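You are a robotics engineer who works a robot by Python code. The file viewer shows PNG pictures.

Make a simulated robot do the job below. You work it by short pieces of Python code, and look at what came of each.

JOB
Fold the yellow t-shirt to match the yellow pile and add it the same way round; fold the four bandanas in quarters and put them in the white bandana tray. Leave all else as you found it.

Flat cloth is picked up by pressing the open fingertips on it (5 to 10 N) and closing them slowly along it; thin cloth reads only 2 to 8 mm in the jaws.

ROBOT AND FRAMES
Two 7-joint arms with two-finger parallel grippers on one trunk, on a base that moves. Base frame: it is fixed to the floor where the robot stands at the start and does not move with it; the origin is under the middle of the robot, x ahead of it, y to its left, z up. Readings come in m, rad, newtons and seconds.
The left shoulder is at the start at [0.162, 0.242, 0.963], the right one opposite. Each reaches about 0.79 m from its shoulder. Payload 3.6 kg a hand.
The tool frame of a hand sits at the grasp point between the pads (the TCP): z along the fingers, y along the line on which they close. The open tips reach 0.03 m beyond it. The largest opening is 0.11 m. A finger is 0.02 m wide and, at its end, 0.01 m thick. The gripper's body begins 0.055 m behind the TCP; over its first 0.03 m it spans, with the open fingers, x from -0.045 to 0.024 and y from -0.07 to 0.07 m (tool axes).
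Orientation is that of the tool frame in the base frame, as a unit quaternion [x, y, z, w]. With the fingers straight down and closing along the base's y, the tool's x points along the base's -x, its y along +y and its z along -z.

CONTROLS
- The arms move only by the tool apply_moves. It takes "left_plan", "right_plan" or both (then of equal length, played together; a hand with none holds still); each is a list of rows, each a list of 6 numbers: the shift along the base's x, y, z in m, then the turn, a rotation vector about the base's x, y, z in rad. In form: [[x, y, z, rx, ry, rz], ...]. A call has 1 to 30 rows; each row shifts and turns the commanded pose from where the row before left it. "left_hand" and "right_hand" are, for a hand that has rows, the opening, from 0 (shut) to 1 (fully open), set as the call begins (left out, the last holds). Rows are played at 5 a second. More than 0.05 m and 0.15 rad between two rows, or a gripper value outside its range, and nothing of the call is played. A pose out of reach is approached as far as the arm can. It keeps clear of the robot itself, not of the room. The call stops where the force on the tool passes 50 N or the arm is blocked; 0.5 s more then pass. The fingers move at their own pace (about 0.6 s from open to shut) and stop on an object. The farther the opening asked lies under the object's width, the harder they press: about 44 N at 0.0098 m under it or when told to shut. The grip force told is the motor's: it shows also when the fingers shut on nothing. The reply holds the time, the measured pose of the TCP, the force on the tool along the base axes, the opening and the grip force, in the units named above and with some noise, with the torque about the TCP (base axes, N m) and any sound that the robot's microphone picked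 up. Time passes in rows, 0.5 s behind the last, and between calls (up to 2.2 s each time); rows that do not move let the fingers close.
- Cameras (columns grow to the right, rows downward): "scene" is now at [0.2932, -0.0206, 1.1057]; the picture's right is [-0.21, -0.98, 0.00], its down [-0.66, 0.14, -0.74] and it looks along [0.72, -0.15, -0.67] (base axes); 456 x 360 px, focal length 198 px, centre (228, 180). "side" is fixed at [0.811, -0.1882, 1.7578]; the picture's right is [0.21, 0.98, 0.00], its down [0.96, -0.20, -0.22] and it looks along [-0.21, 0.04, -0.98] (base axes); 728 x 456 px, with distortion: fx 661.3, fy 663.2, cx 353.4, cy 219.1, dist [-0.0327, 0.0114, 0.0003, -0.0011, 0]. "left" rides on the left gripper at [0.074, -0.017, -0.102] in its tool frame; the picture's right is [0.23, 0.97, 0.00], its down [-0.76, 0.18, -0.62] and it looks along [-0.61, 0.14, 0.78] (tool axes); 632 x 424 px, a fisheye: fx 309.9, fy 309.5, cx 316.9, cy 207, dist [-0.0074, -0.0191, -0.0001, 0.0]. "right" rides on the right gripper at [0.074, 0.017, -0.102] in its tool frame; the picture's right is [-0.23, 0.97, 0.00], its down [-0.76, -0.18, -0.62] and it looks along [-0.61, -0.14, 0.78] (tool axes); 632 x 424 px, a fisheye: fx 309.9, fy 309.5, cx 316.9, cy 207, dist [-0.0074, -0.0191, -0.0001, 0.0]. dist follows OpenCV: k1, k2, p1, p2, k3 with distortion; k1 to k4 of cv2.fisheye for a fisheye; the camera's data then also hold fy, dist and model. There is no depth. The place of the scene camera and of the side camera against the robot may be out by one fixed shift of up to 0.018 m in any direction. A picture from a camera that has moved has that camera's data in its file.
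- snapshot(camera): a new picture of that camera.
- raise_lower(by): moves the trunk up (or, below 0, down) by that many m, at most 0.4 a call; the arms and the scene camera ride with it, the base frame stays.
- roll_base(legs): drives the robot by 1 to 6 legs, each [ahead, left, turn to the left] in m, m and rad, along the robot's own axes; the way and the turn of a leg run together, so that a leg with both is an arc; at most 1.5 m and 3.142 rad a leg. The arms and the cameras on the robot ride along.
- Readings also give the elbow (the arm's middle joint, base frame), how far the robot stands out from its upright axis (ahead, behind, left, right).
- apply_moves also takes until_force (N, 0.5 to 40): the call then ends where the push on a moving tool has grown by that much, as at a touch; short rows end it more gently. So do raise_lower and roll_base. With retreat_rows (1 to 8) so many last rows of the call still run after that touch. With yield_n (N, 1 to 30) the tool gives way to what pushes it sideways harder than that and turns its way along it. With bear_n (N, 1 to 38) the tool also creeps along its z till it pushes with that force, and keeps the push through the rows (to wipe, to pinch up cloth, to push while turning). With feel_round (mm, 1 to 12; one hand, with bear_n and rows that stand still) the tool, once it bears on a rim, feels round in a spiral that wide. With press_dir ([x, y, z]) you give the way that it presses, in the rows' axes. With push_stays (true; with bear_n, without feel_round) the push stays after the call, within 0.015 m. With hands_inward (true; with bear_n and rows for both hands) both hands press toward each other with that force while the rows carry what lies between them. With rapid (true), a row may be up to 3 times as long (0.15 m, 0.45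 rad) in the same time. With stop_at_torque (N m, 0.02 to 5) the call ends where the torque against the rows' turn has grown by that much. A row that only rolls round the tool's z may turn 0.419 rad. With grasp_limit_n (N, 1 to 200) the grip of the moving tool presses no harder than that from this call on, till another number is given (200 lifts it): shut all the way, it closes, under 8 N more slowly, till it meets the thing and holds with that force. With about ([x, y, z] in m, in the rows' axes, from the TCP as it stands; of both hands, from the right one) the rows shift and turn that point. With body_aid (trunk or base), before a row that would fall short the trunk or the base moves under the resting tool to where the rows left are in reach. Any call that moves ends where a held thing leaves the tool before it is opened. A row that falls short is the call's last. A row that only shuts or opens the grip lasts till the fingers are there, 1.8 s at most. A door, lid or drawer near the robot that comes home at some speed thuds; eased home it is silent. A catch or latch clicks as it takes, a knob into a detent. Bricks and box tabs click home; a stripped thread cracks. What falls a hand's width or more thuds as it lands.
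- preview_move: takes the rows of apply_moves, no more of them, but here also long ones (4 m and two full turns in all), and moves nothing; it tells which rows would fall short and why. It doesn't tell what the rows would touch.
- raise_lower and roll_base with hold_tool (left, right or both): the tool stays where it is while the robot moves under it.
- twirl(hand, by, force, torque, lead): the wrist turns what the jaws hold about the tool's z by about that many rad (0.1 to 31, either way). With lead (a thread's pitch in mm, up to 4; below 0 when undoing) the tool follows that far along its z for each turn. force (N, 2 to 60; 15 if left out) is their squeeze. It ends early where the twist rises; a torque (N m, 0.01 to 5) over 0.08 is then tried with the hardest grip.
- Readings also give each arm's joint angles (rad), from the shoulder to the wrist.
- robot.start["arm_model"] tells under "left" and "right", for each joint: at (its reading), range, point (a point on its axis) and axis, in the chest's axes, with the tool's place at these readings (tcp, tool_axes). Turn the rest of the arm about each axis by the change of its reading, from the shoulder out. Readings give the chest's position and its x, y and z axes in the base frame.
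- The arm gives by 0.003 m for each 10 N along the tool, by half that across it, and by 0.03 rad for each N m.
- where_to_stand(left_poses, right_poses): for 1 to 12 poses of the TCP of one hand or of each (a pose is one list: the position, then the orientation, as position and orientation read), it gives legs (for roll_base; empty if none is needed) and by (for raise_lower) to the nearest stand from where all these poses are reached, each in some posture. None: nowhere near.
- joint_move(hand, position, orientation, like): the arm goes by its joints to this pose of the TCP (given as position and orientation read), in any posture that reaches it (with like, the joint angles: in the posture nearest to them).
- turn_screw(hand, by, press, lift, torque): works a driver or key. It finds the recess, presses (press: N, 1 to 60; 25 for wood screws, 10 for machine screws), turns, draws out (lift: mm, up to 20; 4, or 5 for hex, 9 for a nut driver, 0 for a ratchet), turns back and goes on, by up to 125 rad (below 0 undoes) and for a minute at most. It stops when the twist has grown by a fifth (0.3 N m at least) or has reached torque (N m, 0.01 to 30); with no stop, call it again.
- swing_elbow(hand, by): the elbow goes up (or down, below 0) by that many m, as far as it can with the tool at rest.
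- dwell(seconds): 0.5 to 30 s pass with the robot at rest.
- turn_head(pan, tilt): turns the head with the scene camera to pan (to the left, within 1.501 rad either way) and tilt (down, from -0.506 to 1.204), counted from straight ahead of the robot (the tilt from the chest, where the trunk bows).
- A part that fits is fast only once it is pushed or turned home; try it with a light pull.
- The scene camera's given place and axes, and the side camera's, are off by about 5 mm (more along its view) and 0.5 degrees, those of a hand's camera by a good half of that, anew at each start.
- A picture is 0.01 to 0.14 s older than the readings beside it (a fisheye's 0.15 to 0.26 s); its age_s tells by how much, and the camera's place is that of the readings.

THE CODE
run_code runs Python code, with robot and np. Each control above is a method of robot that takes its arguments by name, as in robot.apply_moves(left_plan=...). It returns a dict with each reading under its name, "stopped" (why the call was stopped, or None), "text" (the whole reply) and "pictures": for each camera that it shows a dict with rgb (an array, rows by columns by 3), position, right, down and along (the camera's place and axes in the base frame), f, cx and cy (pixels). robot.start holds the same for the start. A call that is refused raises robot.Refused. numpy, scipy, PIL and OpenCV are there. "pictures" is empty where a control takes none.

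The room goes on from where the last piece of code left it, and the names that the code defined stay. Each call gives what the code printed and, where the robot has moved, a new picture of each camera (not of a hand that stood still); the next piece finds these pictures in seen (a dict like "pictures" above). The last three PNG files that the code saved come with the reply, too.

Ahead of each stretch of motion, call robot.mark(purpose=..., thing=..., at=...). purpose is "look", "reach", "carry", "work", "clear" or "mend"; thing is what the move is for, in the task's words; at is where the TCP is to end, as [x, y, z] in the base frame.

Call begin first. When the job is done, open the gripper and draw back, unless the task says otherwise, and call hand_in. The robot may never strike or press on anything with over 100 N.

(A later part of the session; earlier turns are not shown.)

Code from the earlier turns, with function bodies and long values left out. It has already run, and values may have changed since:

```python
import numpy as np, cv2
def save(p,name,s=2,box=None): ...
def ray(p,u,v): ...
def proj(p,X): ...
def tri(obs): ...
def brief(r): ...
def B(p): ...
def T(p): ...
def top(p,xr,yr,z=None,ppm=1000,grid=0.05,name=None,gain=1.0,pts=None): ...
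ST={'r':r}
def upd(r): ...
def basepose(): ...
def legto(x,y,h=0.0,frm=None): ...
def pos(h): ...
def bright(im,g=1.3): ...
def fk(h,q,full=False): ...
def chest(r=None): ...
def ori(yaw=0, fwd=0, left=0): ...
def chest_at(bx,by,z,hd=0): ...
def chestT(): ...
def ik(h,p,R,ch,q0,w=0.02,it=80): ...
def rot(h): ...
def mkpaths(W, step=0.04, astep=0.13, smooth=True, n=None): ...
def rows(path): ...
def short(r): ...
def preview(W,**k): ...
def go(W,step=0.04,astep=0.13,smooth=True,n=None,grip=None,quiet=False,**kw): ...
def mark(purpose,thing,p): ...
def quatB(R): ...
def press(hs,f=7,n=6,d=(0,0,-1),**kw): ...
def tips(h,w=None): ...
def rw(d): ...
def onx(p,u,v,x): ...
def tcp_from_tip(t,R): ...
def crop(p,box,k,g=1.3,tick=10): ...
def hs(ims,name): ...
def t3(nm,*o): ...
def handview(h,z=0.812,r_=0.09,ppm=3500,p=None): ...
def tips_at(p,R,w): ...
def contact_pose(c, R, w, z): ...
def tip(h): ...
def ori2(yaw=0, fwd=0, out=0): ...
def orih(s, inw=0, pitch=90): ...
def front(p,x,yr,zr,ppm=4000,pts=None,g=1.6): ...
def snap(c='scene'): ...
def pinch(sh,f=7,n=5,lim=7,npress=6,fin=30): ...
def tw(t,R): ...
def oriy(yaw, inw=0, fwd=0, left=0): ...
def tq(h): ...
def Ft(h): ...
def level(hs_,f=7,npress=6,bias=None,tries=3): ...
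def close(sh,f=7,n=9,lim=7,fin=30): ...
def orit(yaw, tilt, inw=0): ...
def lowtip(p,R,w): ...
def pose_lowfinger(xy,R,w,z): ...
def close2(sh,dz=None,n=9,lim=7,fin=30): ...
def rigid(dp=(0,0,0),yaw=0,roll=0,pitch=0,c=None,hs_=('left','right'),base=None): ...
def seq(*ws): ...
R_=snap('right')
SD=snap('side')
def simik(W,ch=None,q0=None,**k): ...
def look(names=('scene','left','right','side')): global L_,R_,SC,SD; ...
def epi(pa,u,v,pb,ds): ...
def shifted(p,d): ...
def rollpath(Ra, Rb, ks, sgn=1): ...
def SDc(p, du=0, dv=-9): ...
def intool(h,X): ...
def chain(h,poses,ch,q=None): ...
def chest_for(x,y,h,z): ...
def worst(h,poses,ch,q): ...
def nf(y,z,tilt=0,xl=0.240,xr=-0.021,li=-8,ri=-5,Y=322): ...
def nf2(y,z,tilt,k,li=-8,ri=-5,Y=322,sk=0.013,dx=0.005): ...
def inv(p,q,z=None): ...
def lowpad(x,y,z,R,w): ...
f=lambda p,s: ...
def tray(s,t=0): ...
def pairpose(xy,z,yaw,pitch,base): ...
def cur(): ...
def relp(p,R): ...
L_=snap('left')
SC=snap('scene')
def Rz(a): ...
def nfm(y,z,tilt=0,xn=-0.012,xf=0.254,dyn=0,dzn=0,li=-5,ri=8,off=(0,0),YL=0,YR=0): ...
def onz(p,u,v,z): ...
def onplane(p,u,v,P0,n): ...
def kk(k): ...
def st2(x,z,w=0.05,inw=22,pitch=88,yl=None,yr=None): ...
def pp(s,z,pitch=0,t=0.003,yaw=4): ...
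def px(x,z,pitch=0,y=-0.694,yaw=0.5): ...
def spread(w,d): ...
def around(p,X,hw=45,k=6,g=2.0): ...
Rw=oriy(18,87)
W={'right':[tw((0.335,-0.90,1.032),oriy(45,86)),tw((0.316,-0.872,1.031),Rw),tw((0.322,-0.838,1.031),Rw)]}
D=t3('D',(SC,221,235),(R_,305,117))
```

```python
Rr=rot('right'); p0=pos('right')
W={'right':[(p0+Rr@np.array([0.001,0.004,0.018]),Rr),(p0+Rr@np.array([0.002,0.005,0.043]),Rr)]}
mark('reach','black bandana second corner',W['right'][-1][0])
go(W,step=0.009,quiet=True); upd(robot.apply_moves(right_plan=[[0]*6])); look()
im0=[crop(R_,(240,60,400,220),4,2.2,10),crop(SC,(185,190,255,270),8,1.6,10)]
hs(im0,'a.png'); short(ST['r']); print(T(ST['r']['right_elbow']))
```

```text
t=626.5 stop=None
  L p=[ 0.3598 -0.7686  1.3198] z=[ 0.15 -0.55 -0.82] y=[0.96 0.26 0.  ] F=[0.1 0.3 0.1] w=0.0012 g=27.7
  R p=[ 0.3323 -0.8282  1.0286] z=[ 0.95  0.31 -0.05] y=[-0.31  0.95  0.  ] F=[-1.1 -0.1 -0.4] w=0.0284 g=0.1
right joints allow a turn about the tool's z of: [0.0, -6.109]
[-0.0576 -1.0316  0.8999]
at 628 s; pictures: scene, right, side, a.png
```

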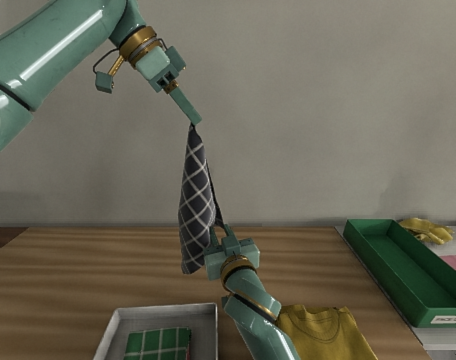

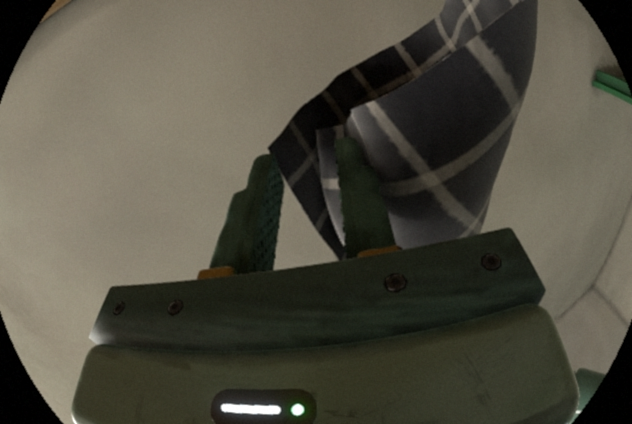

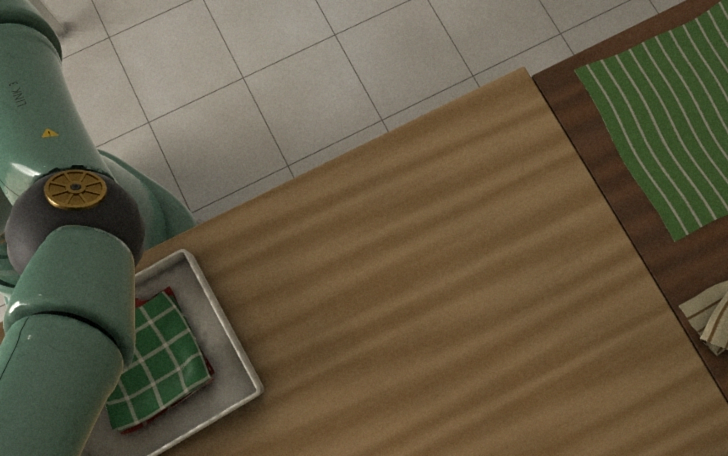

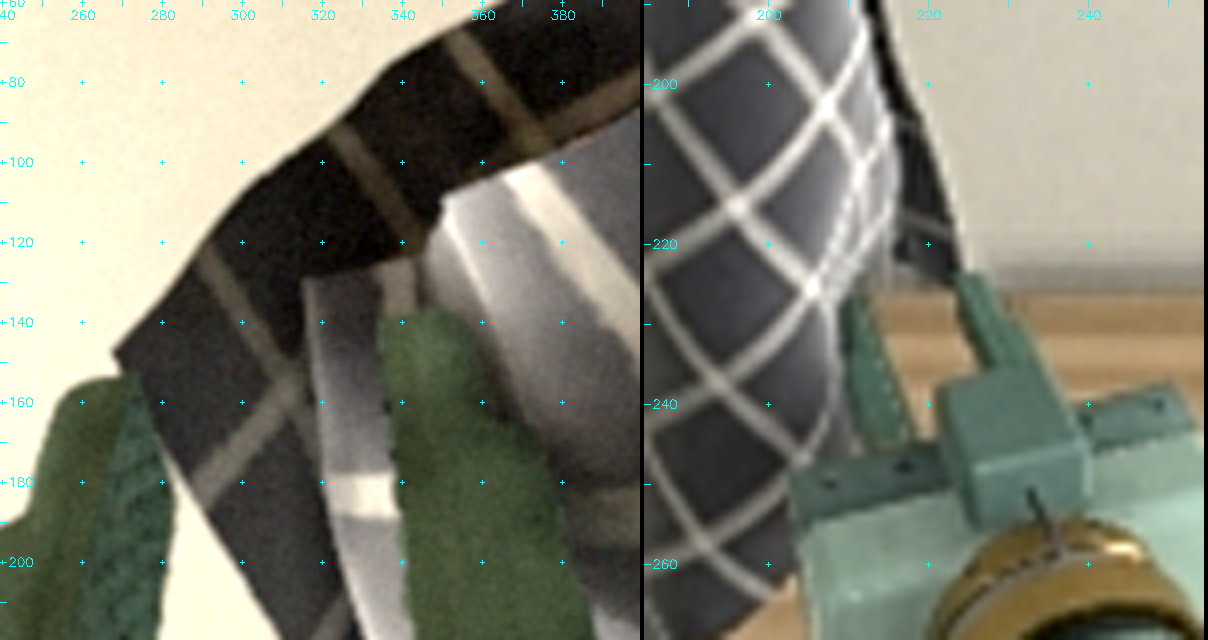

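```python
E=t3('e1',(SC,223,219),(R_,290,184)); print(intool('right',E))
for uv in ((268,147),(290,184),(290,122),(312,155),(316,129),(322,183)):
    o,d=ray(R_,*uv); print(uv,[(intool('right',T(o+d*s)),proj(SC,o+d*s).round(0)) for s in (0.15,0.16,0.17,0.185)])
```

```text
e1 [ 0.3772 -0.8342  1.0441] [0.004, 0.004]
[-0.0175 -0.0195  0.04  ]
(268, 147) [(array([ 0.0128, -0.0172,  0.0301]), array([222., 231.])), (array([ 0.0087, -0.0198,  0.0389]), array([222., 228.])), (array([ 0.0047, -0.0223,  0.0476]), array([222., 224.])), (array([-0.0014, -0.0262,  0.0608]), array([222., 219.]))]
(290, 184) [(array([-0.0053, -0.0107,  0.022 ]), array([220., 228.])), (array([-0.0105, -0.0128,  0.0302]), array([220., 224.])), (array([-0.0158, -0.015 ,  0.0384]), array([220., 220.])), (array([-0.0237, -0.0181,  0.0508]), array([220., 215.]))]
(290, 122) [(array([ 0.0203, -0.0046,  0.0363]), array([217., 233.])), (array([ 0.0168, -0.0063,  0.0455]), array([217., 230.])), (array([ 0.0132, -0.008 ,  0.0547]), array([216., 226.])), (array([ 0.0079, -0.0106,  0.0684]), array([216., 222.]))]
(312, 155) [(array([0.0036, 0.0023, 0.0298]), array([215., 230.])), (array([-0.001 ,  0.001 ,  0.0385]), array([214., 226.])), (array([-0.0057, -0.0002,  0.0473]), array([214., 223.])), (array([-0.0127, -0.0021,  0.0604]), array([213., 218.]))]
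(316, 129) [(array([0.0142, 0.0067, 0.0354]), array([213., 232.])), (array([0.0102, 0.0058, 0.0445]), array([212., 229.])), (array([0.0062, 0.0048, 0.0537]), array([212., 225.])), (array([0.0003, 0.0034, 0.0673]), array([211., 221.]))]
(322, 183) [(array([-0.0087,  0.0043,  0.0227]), array([214., 227.])), (array([-0.0142,  0.0032,  0.0309]), array([214., 224.])), (array([-0.0197,  0.0021,  0.0392]), array([214., 220.])), (array([-0.028 ,  0.0005,  0.0516]), array([213., 215.]))]
at 628 s; pictures: none, as the robot has not moved
```

```python
Rr=rot('right'); p0=pos('right')
tl=tip('left')
W={'right':[(p0+Rr@np.array([0,-0.016,-0.002]),Rr),(p0+Rr@np.array([0,-0.017,-0.002]),Rr)],
   'left':[tw(tl,oriy(-83,33,4)),tw(tl+[-0.008,0.002,-0.001],oriy(-115,25,18))]}
simik(W); preview(W)
mark('work','black bandana',W['left'][-1][0])
go(W,step=0.006,astep=0.07,grip={'right':0.056}); upd(robot.dwell(seconds=1.0)); look()
hs([crop(R_,(220,60,420,240),4,2.2,10),crop(SC,(185,190,255,270),8,1.6,10)],'a.png')
```

```text
right worst 0.0002 min [ 0.44 -0.18 -0.57  1.83 -0.24 -0.83  0.58] max [ 0.44 -0.14 -0.56  1.85 -0.18 -0.82  0.59] low elbow [-0.05 -1.04  0.9 ]
left worst 0.0002 min [ 2.07  0.07 -1.07  0.49  2.54 -2.5  -0.48] max [ 2.14  0.24 -1.    0.75  2.57 -2.16  0.15] low elbow [ 0.12 -0.57  1.31]
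rows 7 every row is in reach
t=630.6 stop=None
  L p=[ 0.3534 -0.7714  1.3221] z=[ 0.11 -0.38 -0.92] y=[ 0.86 -0.43  0.28] F=[0.3 0.3 0.1] w=0.0012 g=26.9
  R p=[ 0.336  -0.8446  1.0283] z=[ 0.95  0.31 -0.05] y=[-0.31  0.95  0.  ] F=[-0.9  0.  -0.5] w=0.0563 g=0.1
left joints allow a turn about the tool's z of: [2.793, -3.665]
right joints allow a turn about the tool's z of: [0.0, -6.109]
at 632 s; pictures: scene, right, left, side, a.png
```

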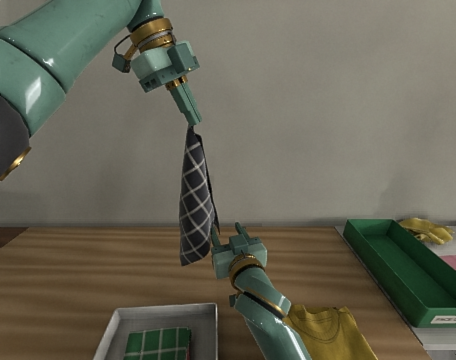

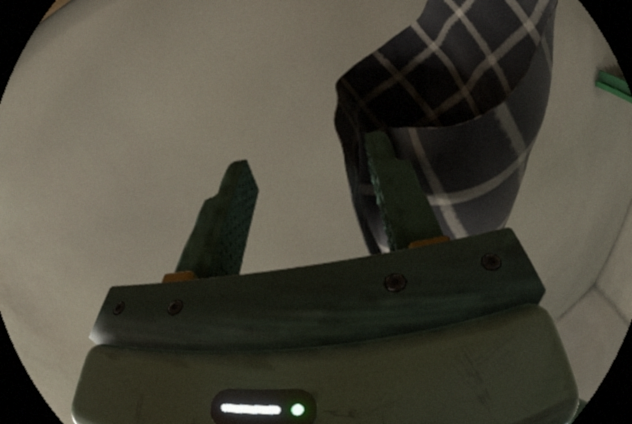

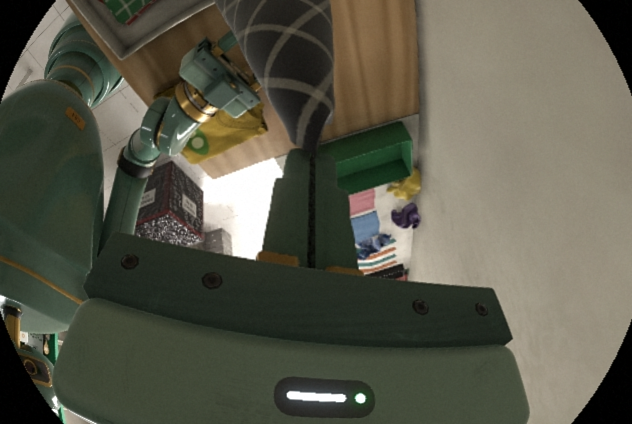

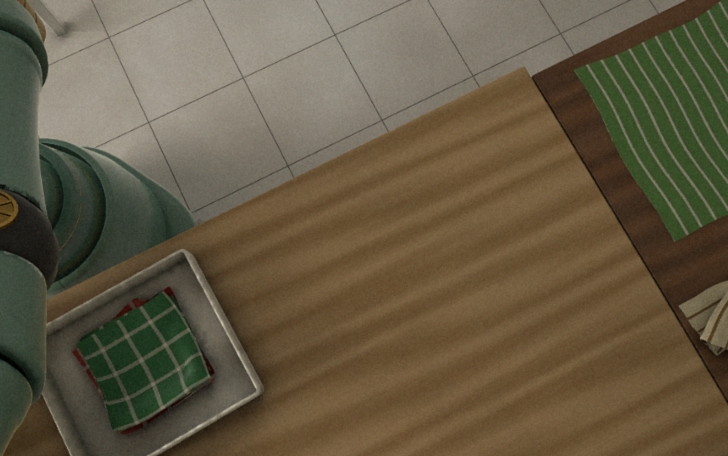

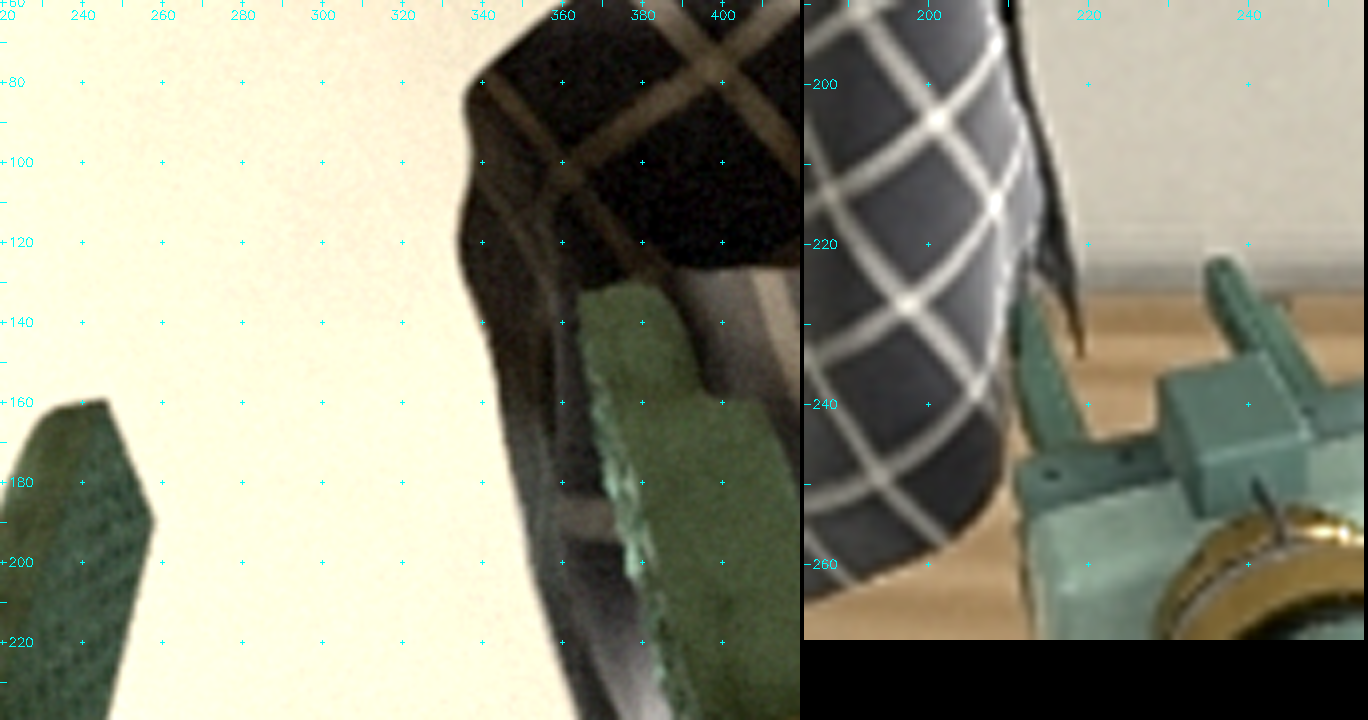

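```python
o,d=ray(SC,219,234.5)
for s in np.arange(0.50,0.60,0.01):
    X=o+d*s; print(round(s,2),intool('right',T(X)),proj(R_,X).round(0))
hs([crop(R_,(320,90,400,250),6,3.2,10),crop(L_,(200,0,340,160),6,1.8,10)],'a.png')
```

```text
0.5 [-0.0056  0.0165 -0.0019] [350. 205.]
0.51 [0.0006 0.0146 0.0057] [341. 183.]
0.52 [0.0068 0.0127 0.0133] [333. 162.]
0.53 [0.013  0.0108 0.0209] [326. 143.]
0.54 [0.0193 0.009  0.0285] [318. 124.]
0.55 [0.0255 0.0071 0.0361] [311. 107.]
0.56 [0.0317 0.0052 0.0437] [305.  91.]
0.57 [0.0379 0.0033 0.0513] [299.  76.]
0.58 [0.0441 0.0014 0.0589] [293.  63.]
0.59 [ 0.0503 -0.0004  0.0665] [288.  50.]
at 632 s; pictures: a.png
```

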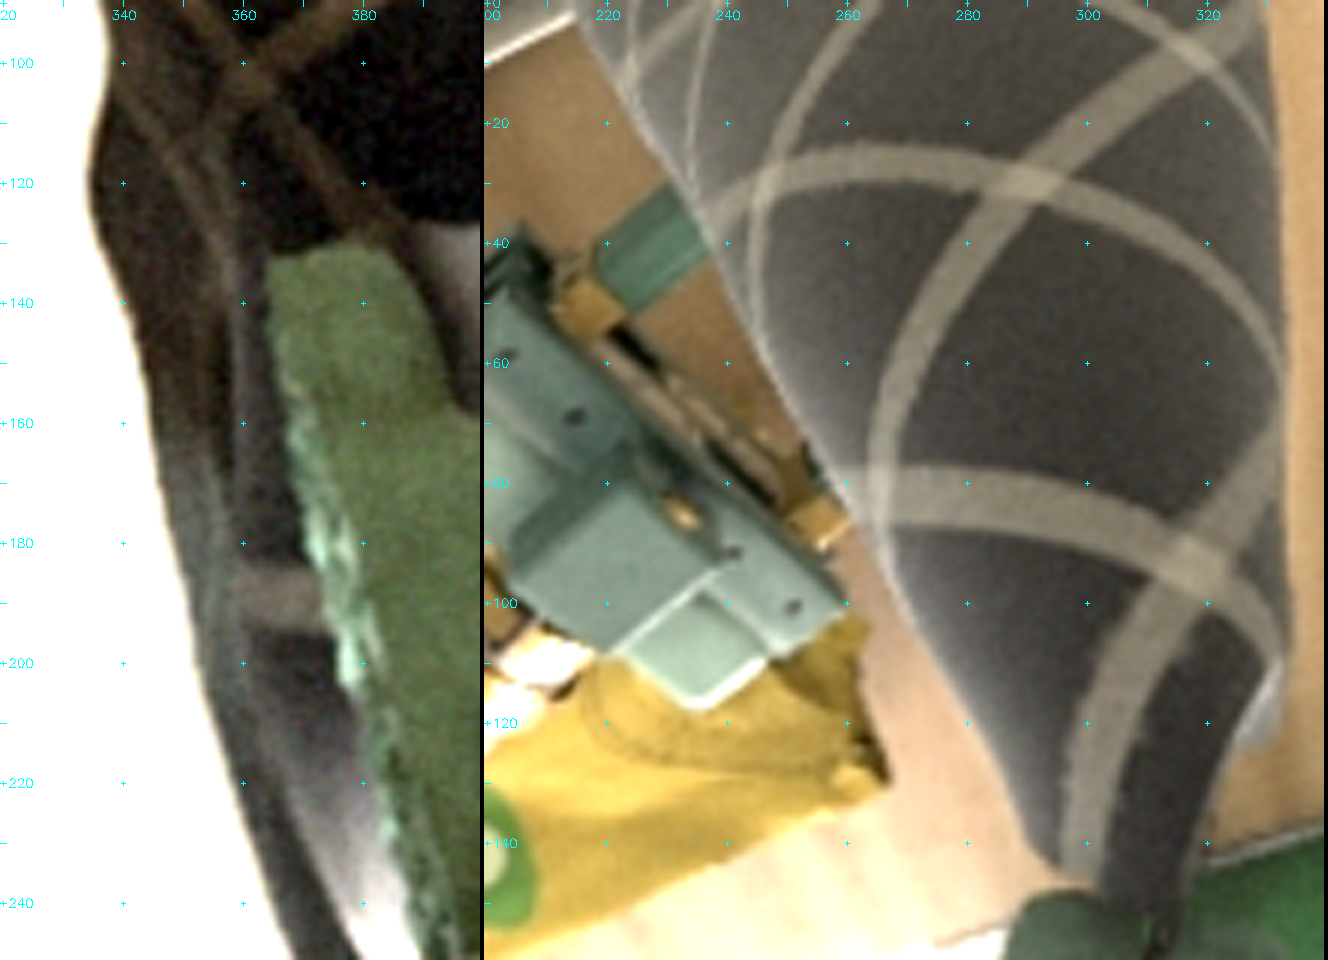

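```python
Rr=rot('right'); p0=pos('right'); tl=tip('left')
W={'right':[(p0+Rr@np.array([0.002,0.013,0.003]),Rr)],'left':[tw(tl+[-0.006,0,0.0],oriy(-127,23,21))]}
mark('reach','black bandana second corner',W['right'][-1][0])
go(W,n=4,grip={'right':0.024}); upd(robot.dwell(seconds=0.8)); look()
hs([crop(R_,(260,80,400,240),5,2.8,10),crop(SC,(190,200,250,260),10,1.6,10)],'a.png')
print(proj(SC,B(tips('right'))).round(1).tolist())
```

```text
t=633.5 stop=None
  L p=[ 0.3471 -0.7735  1.3226] z=[ 0.11 -0.31 -0.94] y=[ 0.74 -0.6   0.29] F=[ 0.3  0.2 -0.1] w=0.0012 g=27.4
  R p=[ 0.3342 -0.8314  1.0267] z=[ 0.95  0.31 -0.05] y=[-0.31  0.95  0.  ] F=[-0.9 -0.5 -0.4] w=0.0241 g=0.1
left joints allow a turn about the tool's z of: [2.618, -3.84]
right joints allow a turn about the tool's z of: [0.0, -6.109]
[[212.2, 226.1], [212.5, 232.4], [208.4, 226.9], [208.8, 233.2], [221.2, 224.3], [221.4, 230.6], [224.8, 223.5], [225.0, 229.8]]
at 635 s; pictures: scene, right, left, side, a.png
```

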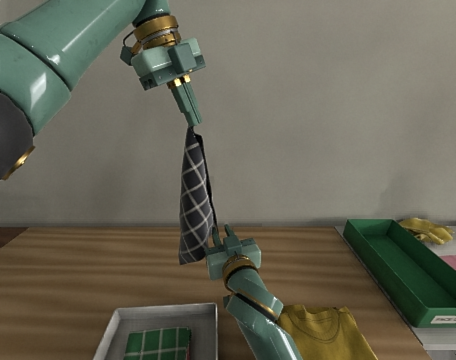

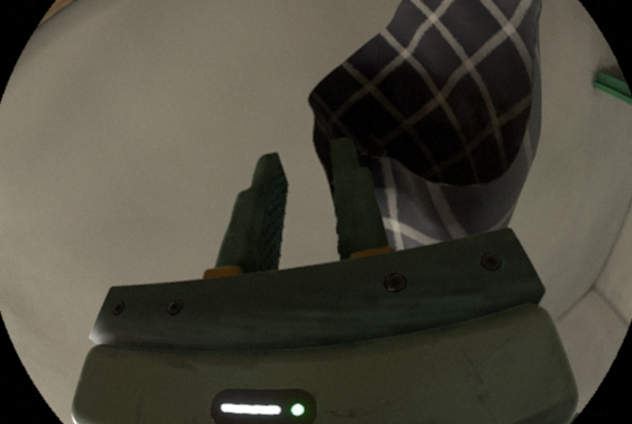

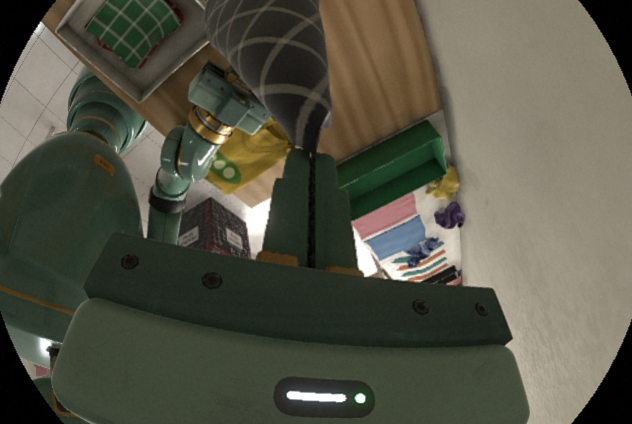

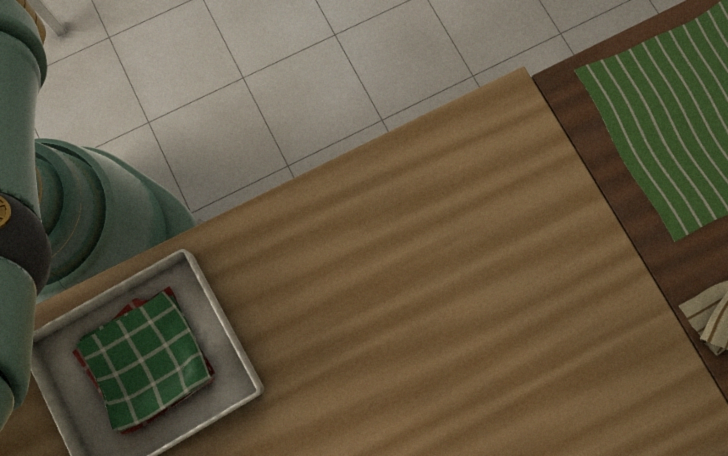

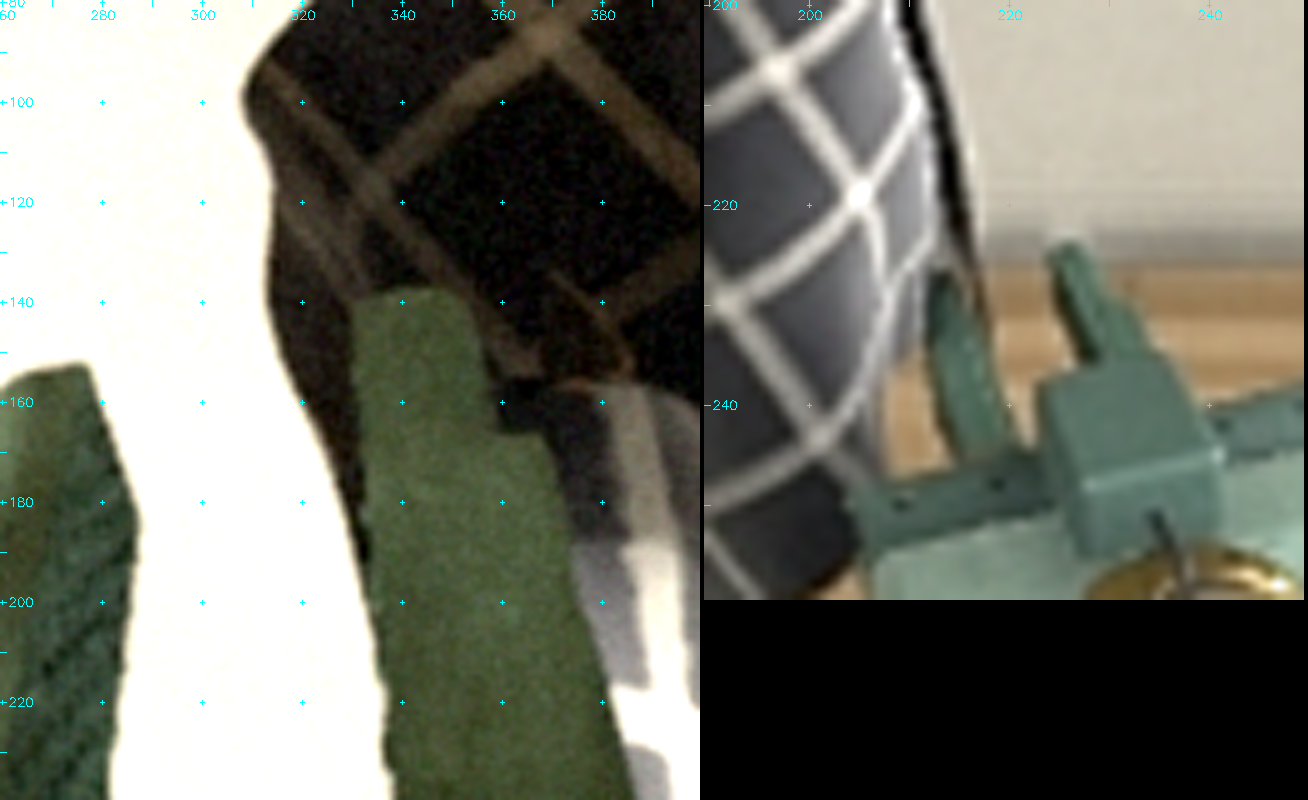

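```python
Rr=rot('right'); p0=pos('right')
go({'right':[(p0+Rr@np.array([0,0.004,-0.008]),Rr)]},n=2,quiet=True)
r=upd(robot.apply_moves(right_plan=[[0]*6]*4,right_hand=0,grasp_limit_n=30)); short(r); look()
hs([crop(R_,(250,70,390,230),5,2.8,10),crop(SC,(190,190,250,260),10,1.6,10)],'a.png')
print(tip('left'),tip('right'),np.linalg.norm(tip('left')-tip('right')),ST['r']['right_joint angles'])
```

```text
t=637.5 stop=None
  L p=[ 0.3472 -0.7734  1.3225] z=[ 0.11 -0.31 -0.94] y=[ 0.74 -0.6   0.29] F=[ 0.3  0.3 -0.1] w=0.0012 g=27.6
  R p=[ 0.3259 -0.8305  1.0273] z=[ 0.95  0.31 -0.05] y=[-0.31  0.95  0.  ] F=[-1.   0.1 -0.5] w=0.0017 g=26.9
right joints allow a turn about the tool's z of: [0.0, -6.109]
[ 0.3506 -0.7828  1.2942] [ 0.3544 -0.8214  1.0258] 0.27120386713743405 [0.414, -0.176, -0.576, 1.857, -0.237, -0.824, 0.585]
at 639 s; pictures: scene, right, side, a.png
```

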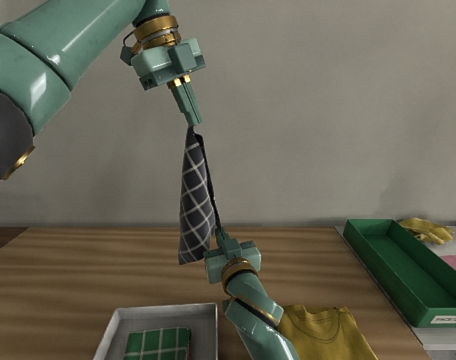

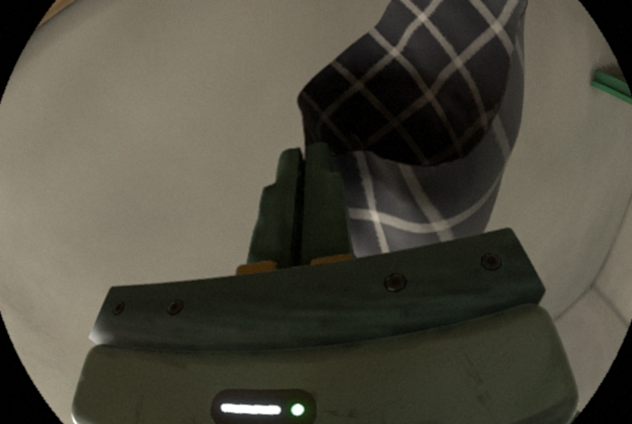

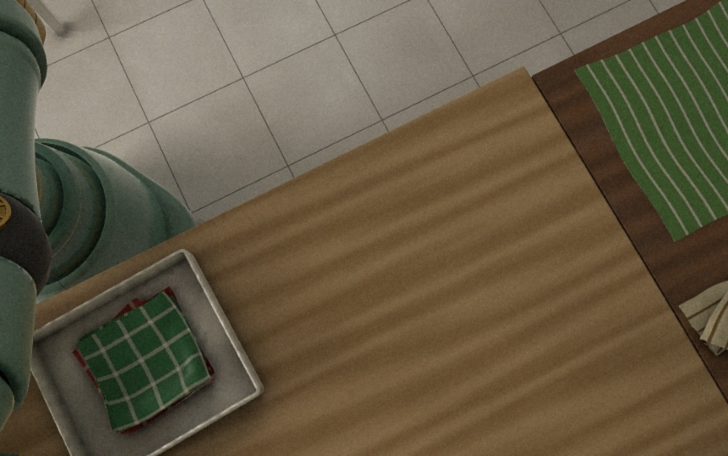

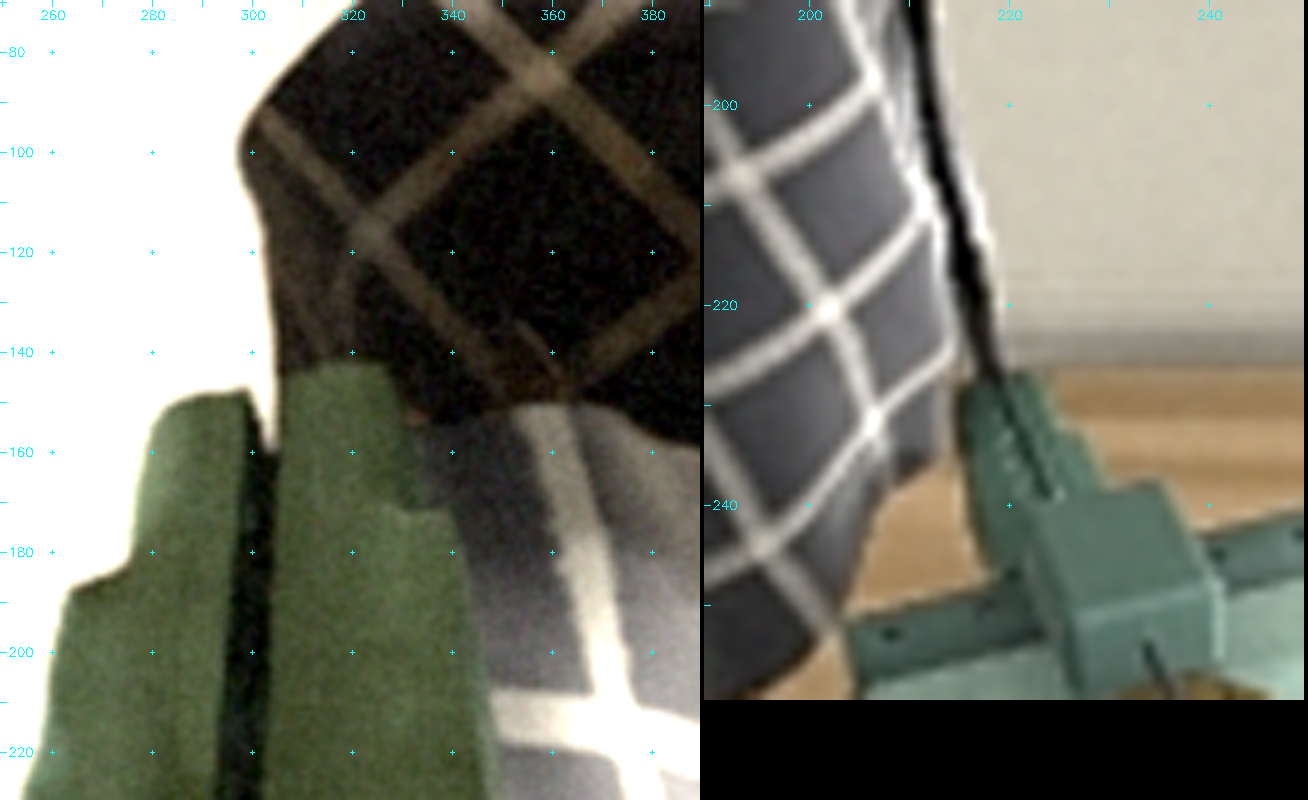

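```python
gL=np.array([0.009,0,0.028]); gR=np.array([-0.01,0,0.02])
def gp(p,R,g): return p+R@g
print(np.linalg.norm(gp(pos('left'),rot('left'),gL)-gp(pos('right'),rot('right'),gR)))
def nfb(y,z,tilt=0,xn=-0.020,L=0.272,dyf=0,dzf=0.012,li=-10,ri=-2,off=(0,0),YL=-172,YR=0):
    Rl=oriy(YL,li,0,tilt); G=np.array([xn+L+off[0],y+dyf+off[1],z])
    G=G-dzf*oriy(0,0,0,tilt)[:,2]
    return {'left':(G-Rl@gL,Rl),'right':tw((xn+off[0],y+off[1],z),oriy(YR,ri,0,tilt))}
def gd(W,**k):
    pa=mkpaths(W,**k); return np.linalg.norm((pa['left'][0]+pa['left'][1].apply(gL))-(pa['right'][0]+pa['right'][1].apply(gR)),axis=1).round(3)
bp=basepose(); BG=np.array([-0.331,-0.333,0]); off=(bp[0]-BG[0],bp[1]-BG[1]); print(bp,off)
fin=nfb(-0.29,1.15,off=off,L=0.265)
mid={'right':tw((0.22,-0.84,1.085),oriy(5,42)),'left':tw((0.37,-0.80,1.25),oriy(-150,8,10))}
W=seq(mid,fin); k=dict(step=0.025,astep=0.07); simik(W,**k); preview(W,**k); print(gd(W,**k))
```

```text
0.26311186021024036
[-0.2391 -0.862  -0.0007] (np.float64(0.09185189500408655), np.float64(-0.5289680062953979))
right worst 0.1701 min [ 0.38 -0.38 -1.22  1.8  -0.24 -2.84  0.54] max [ 2.    0.07 -0.55  2.12  2.83 -0.82  2.86] low elbow [-0.06 -1.03  0.9 ]
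left worst 0.0164 min [ 1.81 -0.23 -1.01  0.19  2.08 -2.83 -1.23] max [ 2.22  0.06 -0.82  1.13  2.55 -2.59 -0.59] low elbow [ 0.14 -0.63  1.23]
rows 23 left hand would fall short: row 2, 3, 5, 7 (row 2: the arm is stretched; short by 0.003 m and 0.017 rad; another posture of the arm reaches the last pose; with body_aid the robot looks for a place from which the rows are in reach)
[0.263 0.257 0.252 0.247 0.242 0.237 0.233 0.23  0.227 0.225 0.224 0.223 0.224 0.225 0.226 0.227 0.229 0.231 0.233 0.236 0.239 0.244 0.249 0.255]
at 639 s; pictures: scene, side
```

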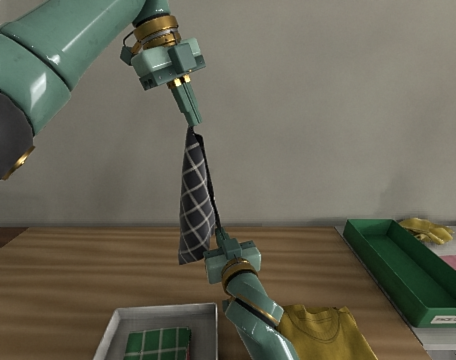

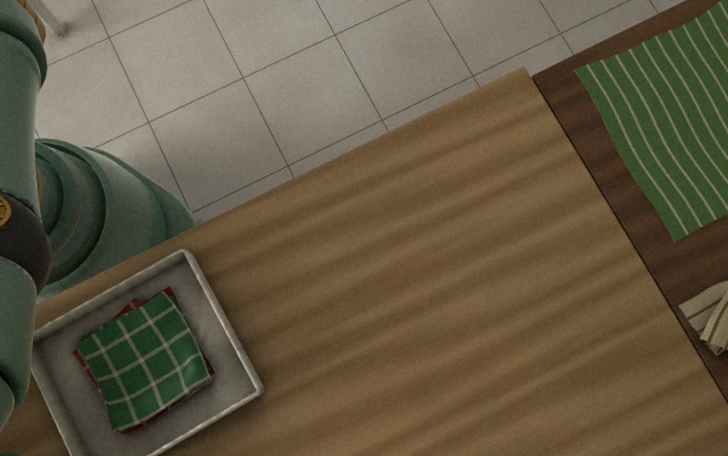

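```python
mark('carry','black bandana',(0.26,-0.25,1.32))
r=upd(robot.roll_base(legs=[legto(-0.331,-0.333,0.0)])); short(r); print(basepose(),tip('left'),tip('right'))
fin=nfb(-0.27,1.14,L=0.268)
mid={'right':tw((0.125,-0.305,1.095),oriy(5,42)),'left':tw((0.265,-0.26,1.245),oriy(-150,5,14))}
W=seq(mid,fin); k=dict(step=0.025,astep=0.07); preview(W,**k); print(gd(W,**k))
```

```text
t=643.0 stop=None
  L p=[ 0.2521 -0.2393  1.3224] z=[ 0.11 -0.31 -0.94] y=[ 0.75 -0.6   0.29] F=[0.1 0.2 0.1] w=0.0012 g=27.5
  R p=[ 0.2307 -0.2964  1.0271] z=[ 0.95  0.31 -0.05] y=[-0.31  0.95 -0.  ] F=[-0.9 -0.1 -0.4] w=0.0017 g=27.1
[-0.3322 -0.3316  0.0093] [ 0.2555 -0.2487  1.2941] [ 0.2591 -0.2871  1.0256]
rows 23 every row is in reach
[0.263 0.255 0.247 0.239 0.232 0.226 0.22  0.215 0.212 0.209 0.207 0.207 0.208 0.21  0.211 0.214 0.216 0.22  0.224 0.229 0.235 0.241 0.249 0.258]
at 644 s; pictures: scene, right, left, side
```

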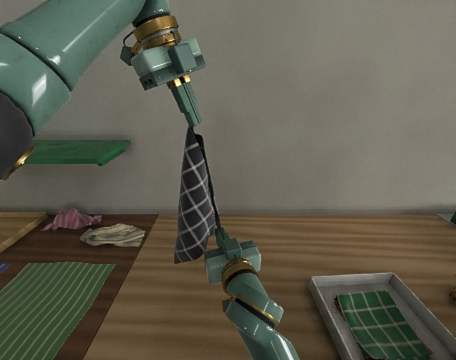

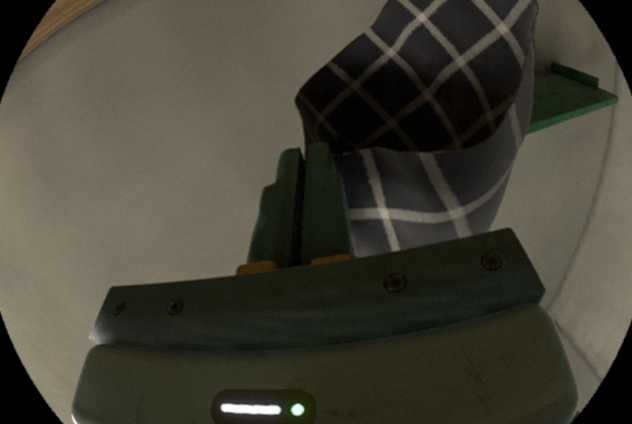

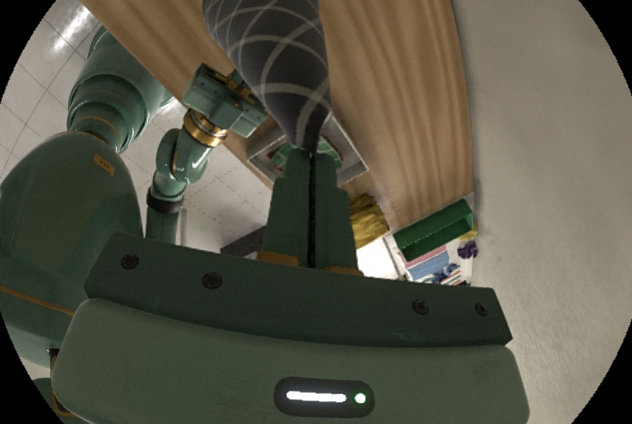

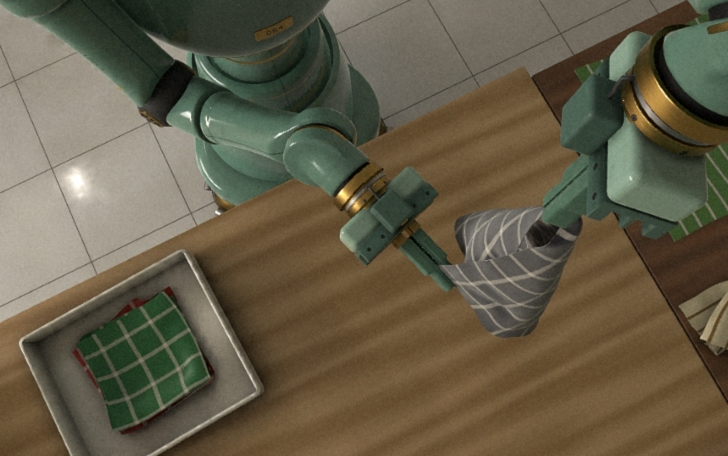

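```python
fin=nfb(-0.255,1.135,L=0.268)
mid={'right':tw((0.105,-0.295,1.09),oriy(5,42)),'left':tw((0.265,-0.255,1.245),oriy(-150,5,14))}
W=seq(mid,fin); pa=mkpaths(W,**k)
rr=robot.preview_move(**{h+'_plan':rows(v).tolist() for h,v in pa.items()}); print(rr['text'],gd(W,**k).max())
if 'every row' in rr['text']:
    mark('work','black bandana',fin['left'][0]); go(W,**k); upd(robot.dwell(seconds=2.0)); look()
    print(ST['r']['left_joint angles'],ST['r']['right_joint angles'])
    hs([crop(L_,(220,0,420,200),3,2.0,10),crop(R_,(220,0,420,200),3,2.0,10)],'a.png')
```

```text
every row is in reach 0.263
t=651.3 stop=None
  L p=[ 0.2344 -0.2572  1.1736] z=[ 0.17  0.02 -0.99] y=[ 0.14 -0.99  0.  ] F=[0.2 0.3 0.4] w=0.0012 g=27.8
  R p=[-0.0192 -0.2547  1.1655] z=[-0.04  0.   -1.  ] y=[-0.  1.  0.] F=[-0.1 -0.1 -0.6] w=0.0017 g=26.7
left joints allow a turn about the tool's z of: [2.094, -4.712]
right joints allow a turn about the tool's z of: [0.873, -5.934]
[1.869, 0.194, -1.201, 1.201, 2.379, -2.487, -1.059] [2.173, 0.007, -1.435, 1.717, 2.728, -1.983, 2.412]
at 654 s; pictures: scene, right, left, side, a.png
```

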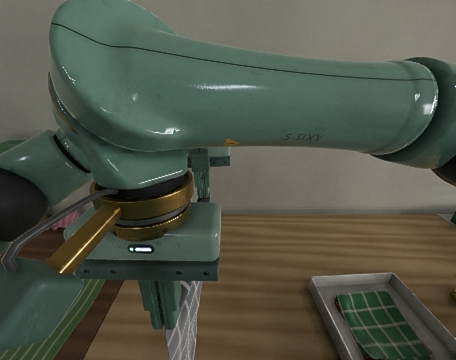

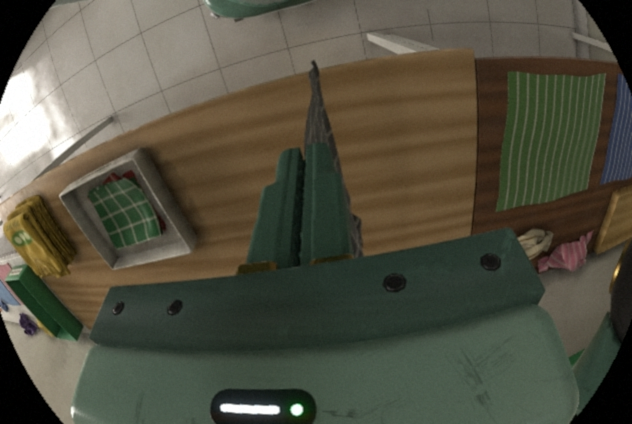

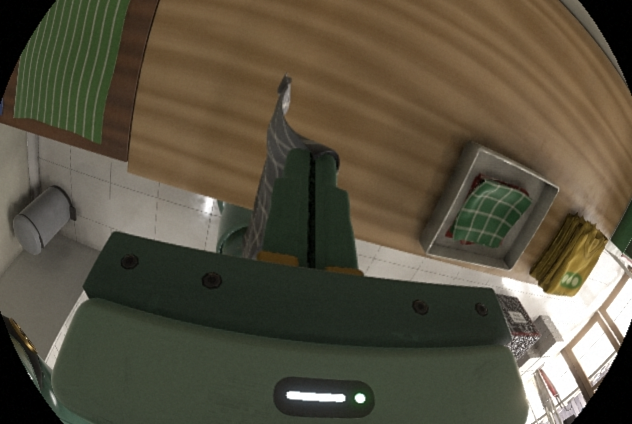

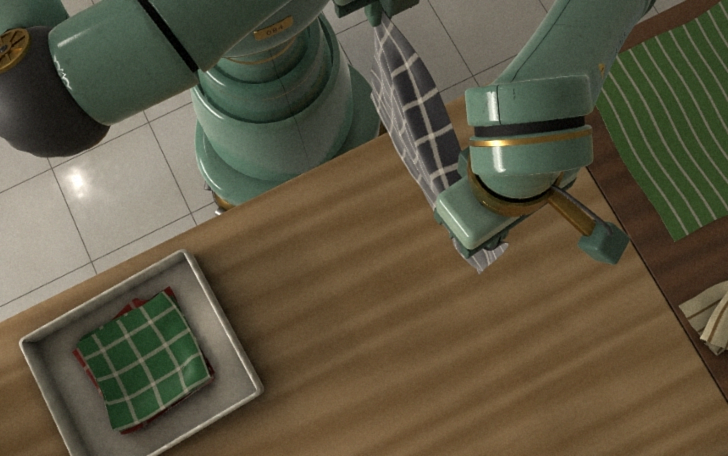

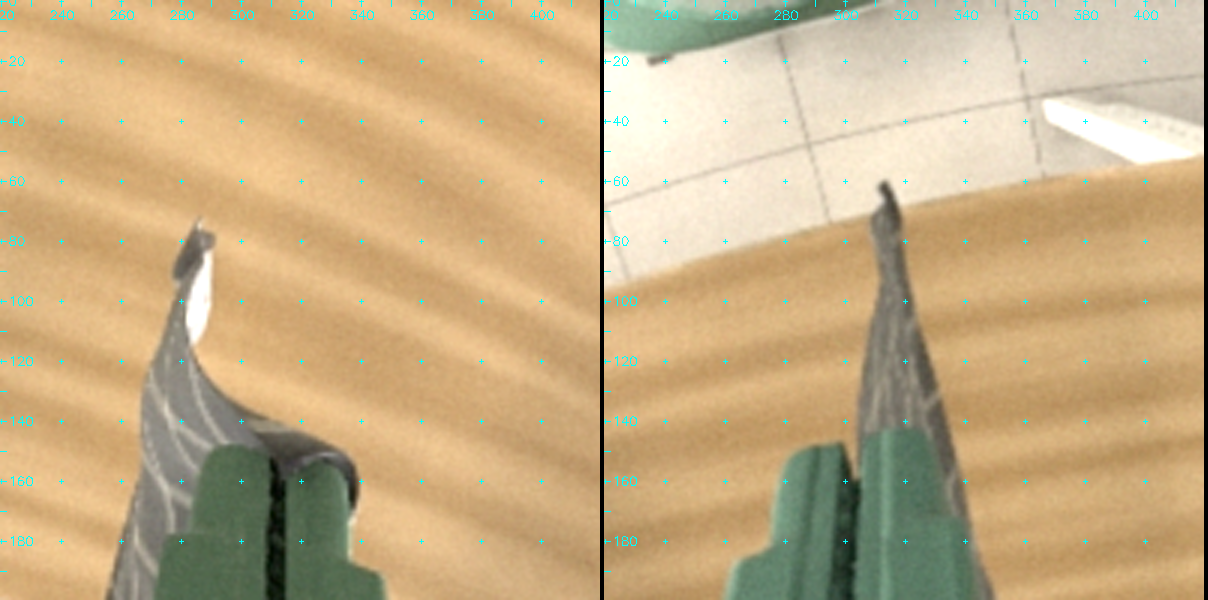

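```python
hs([crop(SD,(360,0,530,290),3,1.4,10),crop(L_,(250,60,350,190),6,1.6,10)],'a.png')
for z in (0.845,0.855,0.865): print(z,onz(R_,313,60,z),onz(L_,286,72,z),proj(SD,B(onz(R_,313,60,z))).round(0),proj(SD,B(onz(L_,286,72,z))).round(0))
print(tip('right'),gp(pos('left'),rot('left'),gL))
```

```text
0.845 [-0.0223 -0.2567  0.845 ] [ 0.2517 -0.2259  0.845 ] [363. 110.] [472. 266.]
0.855 [-0.0238 -0.2562  0.855 ] [ 0.2526 -0.2262  0.855 ] [363. 107.] [473. 266.]
0.865 [-0.0253 -0.2556  0.865 ] [ 0.2534 -0.2265  0.865 ] [362. 103.] [475. 265.]
[-0.0199 -0.2549  1.1355] [ 0.2474 -0.2556  1.1473]
at 654 s; pictures: a.png
```

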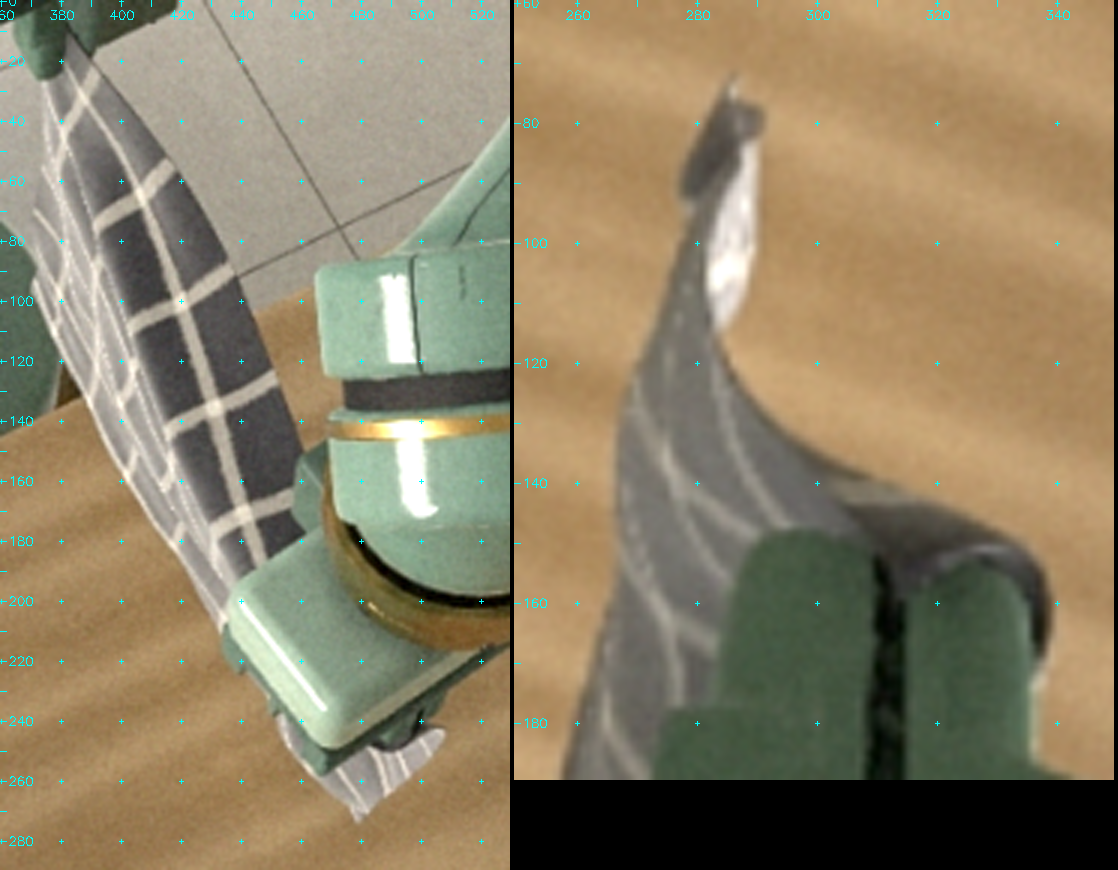

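```python
mark('work','black bandana',nfb(-0.255,1.135,L=0.277)['left'][0])
r=go(seq(nfb(-0.245,1.13,L=0.277)),n=4); r=upd(robot.dwell(seconds=1.5)); short(r); look()
hs([crop(SD,(360,0,540,290),3,1.4,10),crop(L_,(250,60,350,190),6,1.6,10)],'a.png')
```

```text
t=655.0 stop=None
  L p=[ 0.2438 -0.2465  1.168 ] z=[ 0.17  0.02 -0.98] y=[ 0.14 -0.99  0.  ] F=[-0.3 -0.   0.1] w=0.0012 g=27.2
  R p=[-0.0183 -0.2454  1.16  ] z=[-0.04  0.   -1.  ] y=[-0.  1.  0.] F=[-0.1 -0.2 -0.1] w=0.0017 g=26.3
left joints allow a turn about the tool's z of: [2.094, -4.712]
right joints allow a turn about the tool's z of: [0.873, -5.934]
t=656.8 stop=None
  L p=[ 0.2437 -0.2463  1.168 ] z=[ 0.17  0.02 -0.98] y=[ 0.14 -0.99  0.  ] F=[-0.4  0.1  0.2] w=0.0012 g=27.1
  R p=[-0.0188 -0.2451  1.1597] z=[-0.03 -0.   -1.  ] y=[ 0.  1. -0.] F=[ 0.1 -0.  -0.1] w=0.0017 g=26.8
at 657 s; pictures: scene, right, left, side, a.png
```

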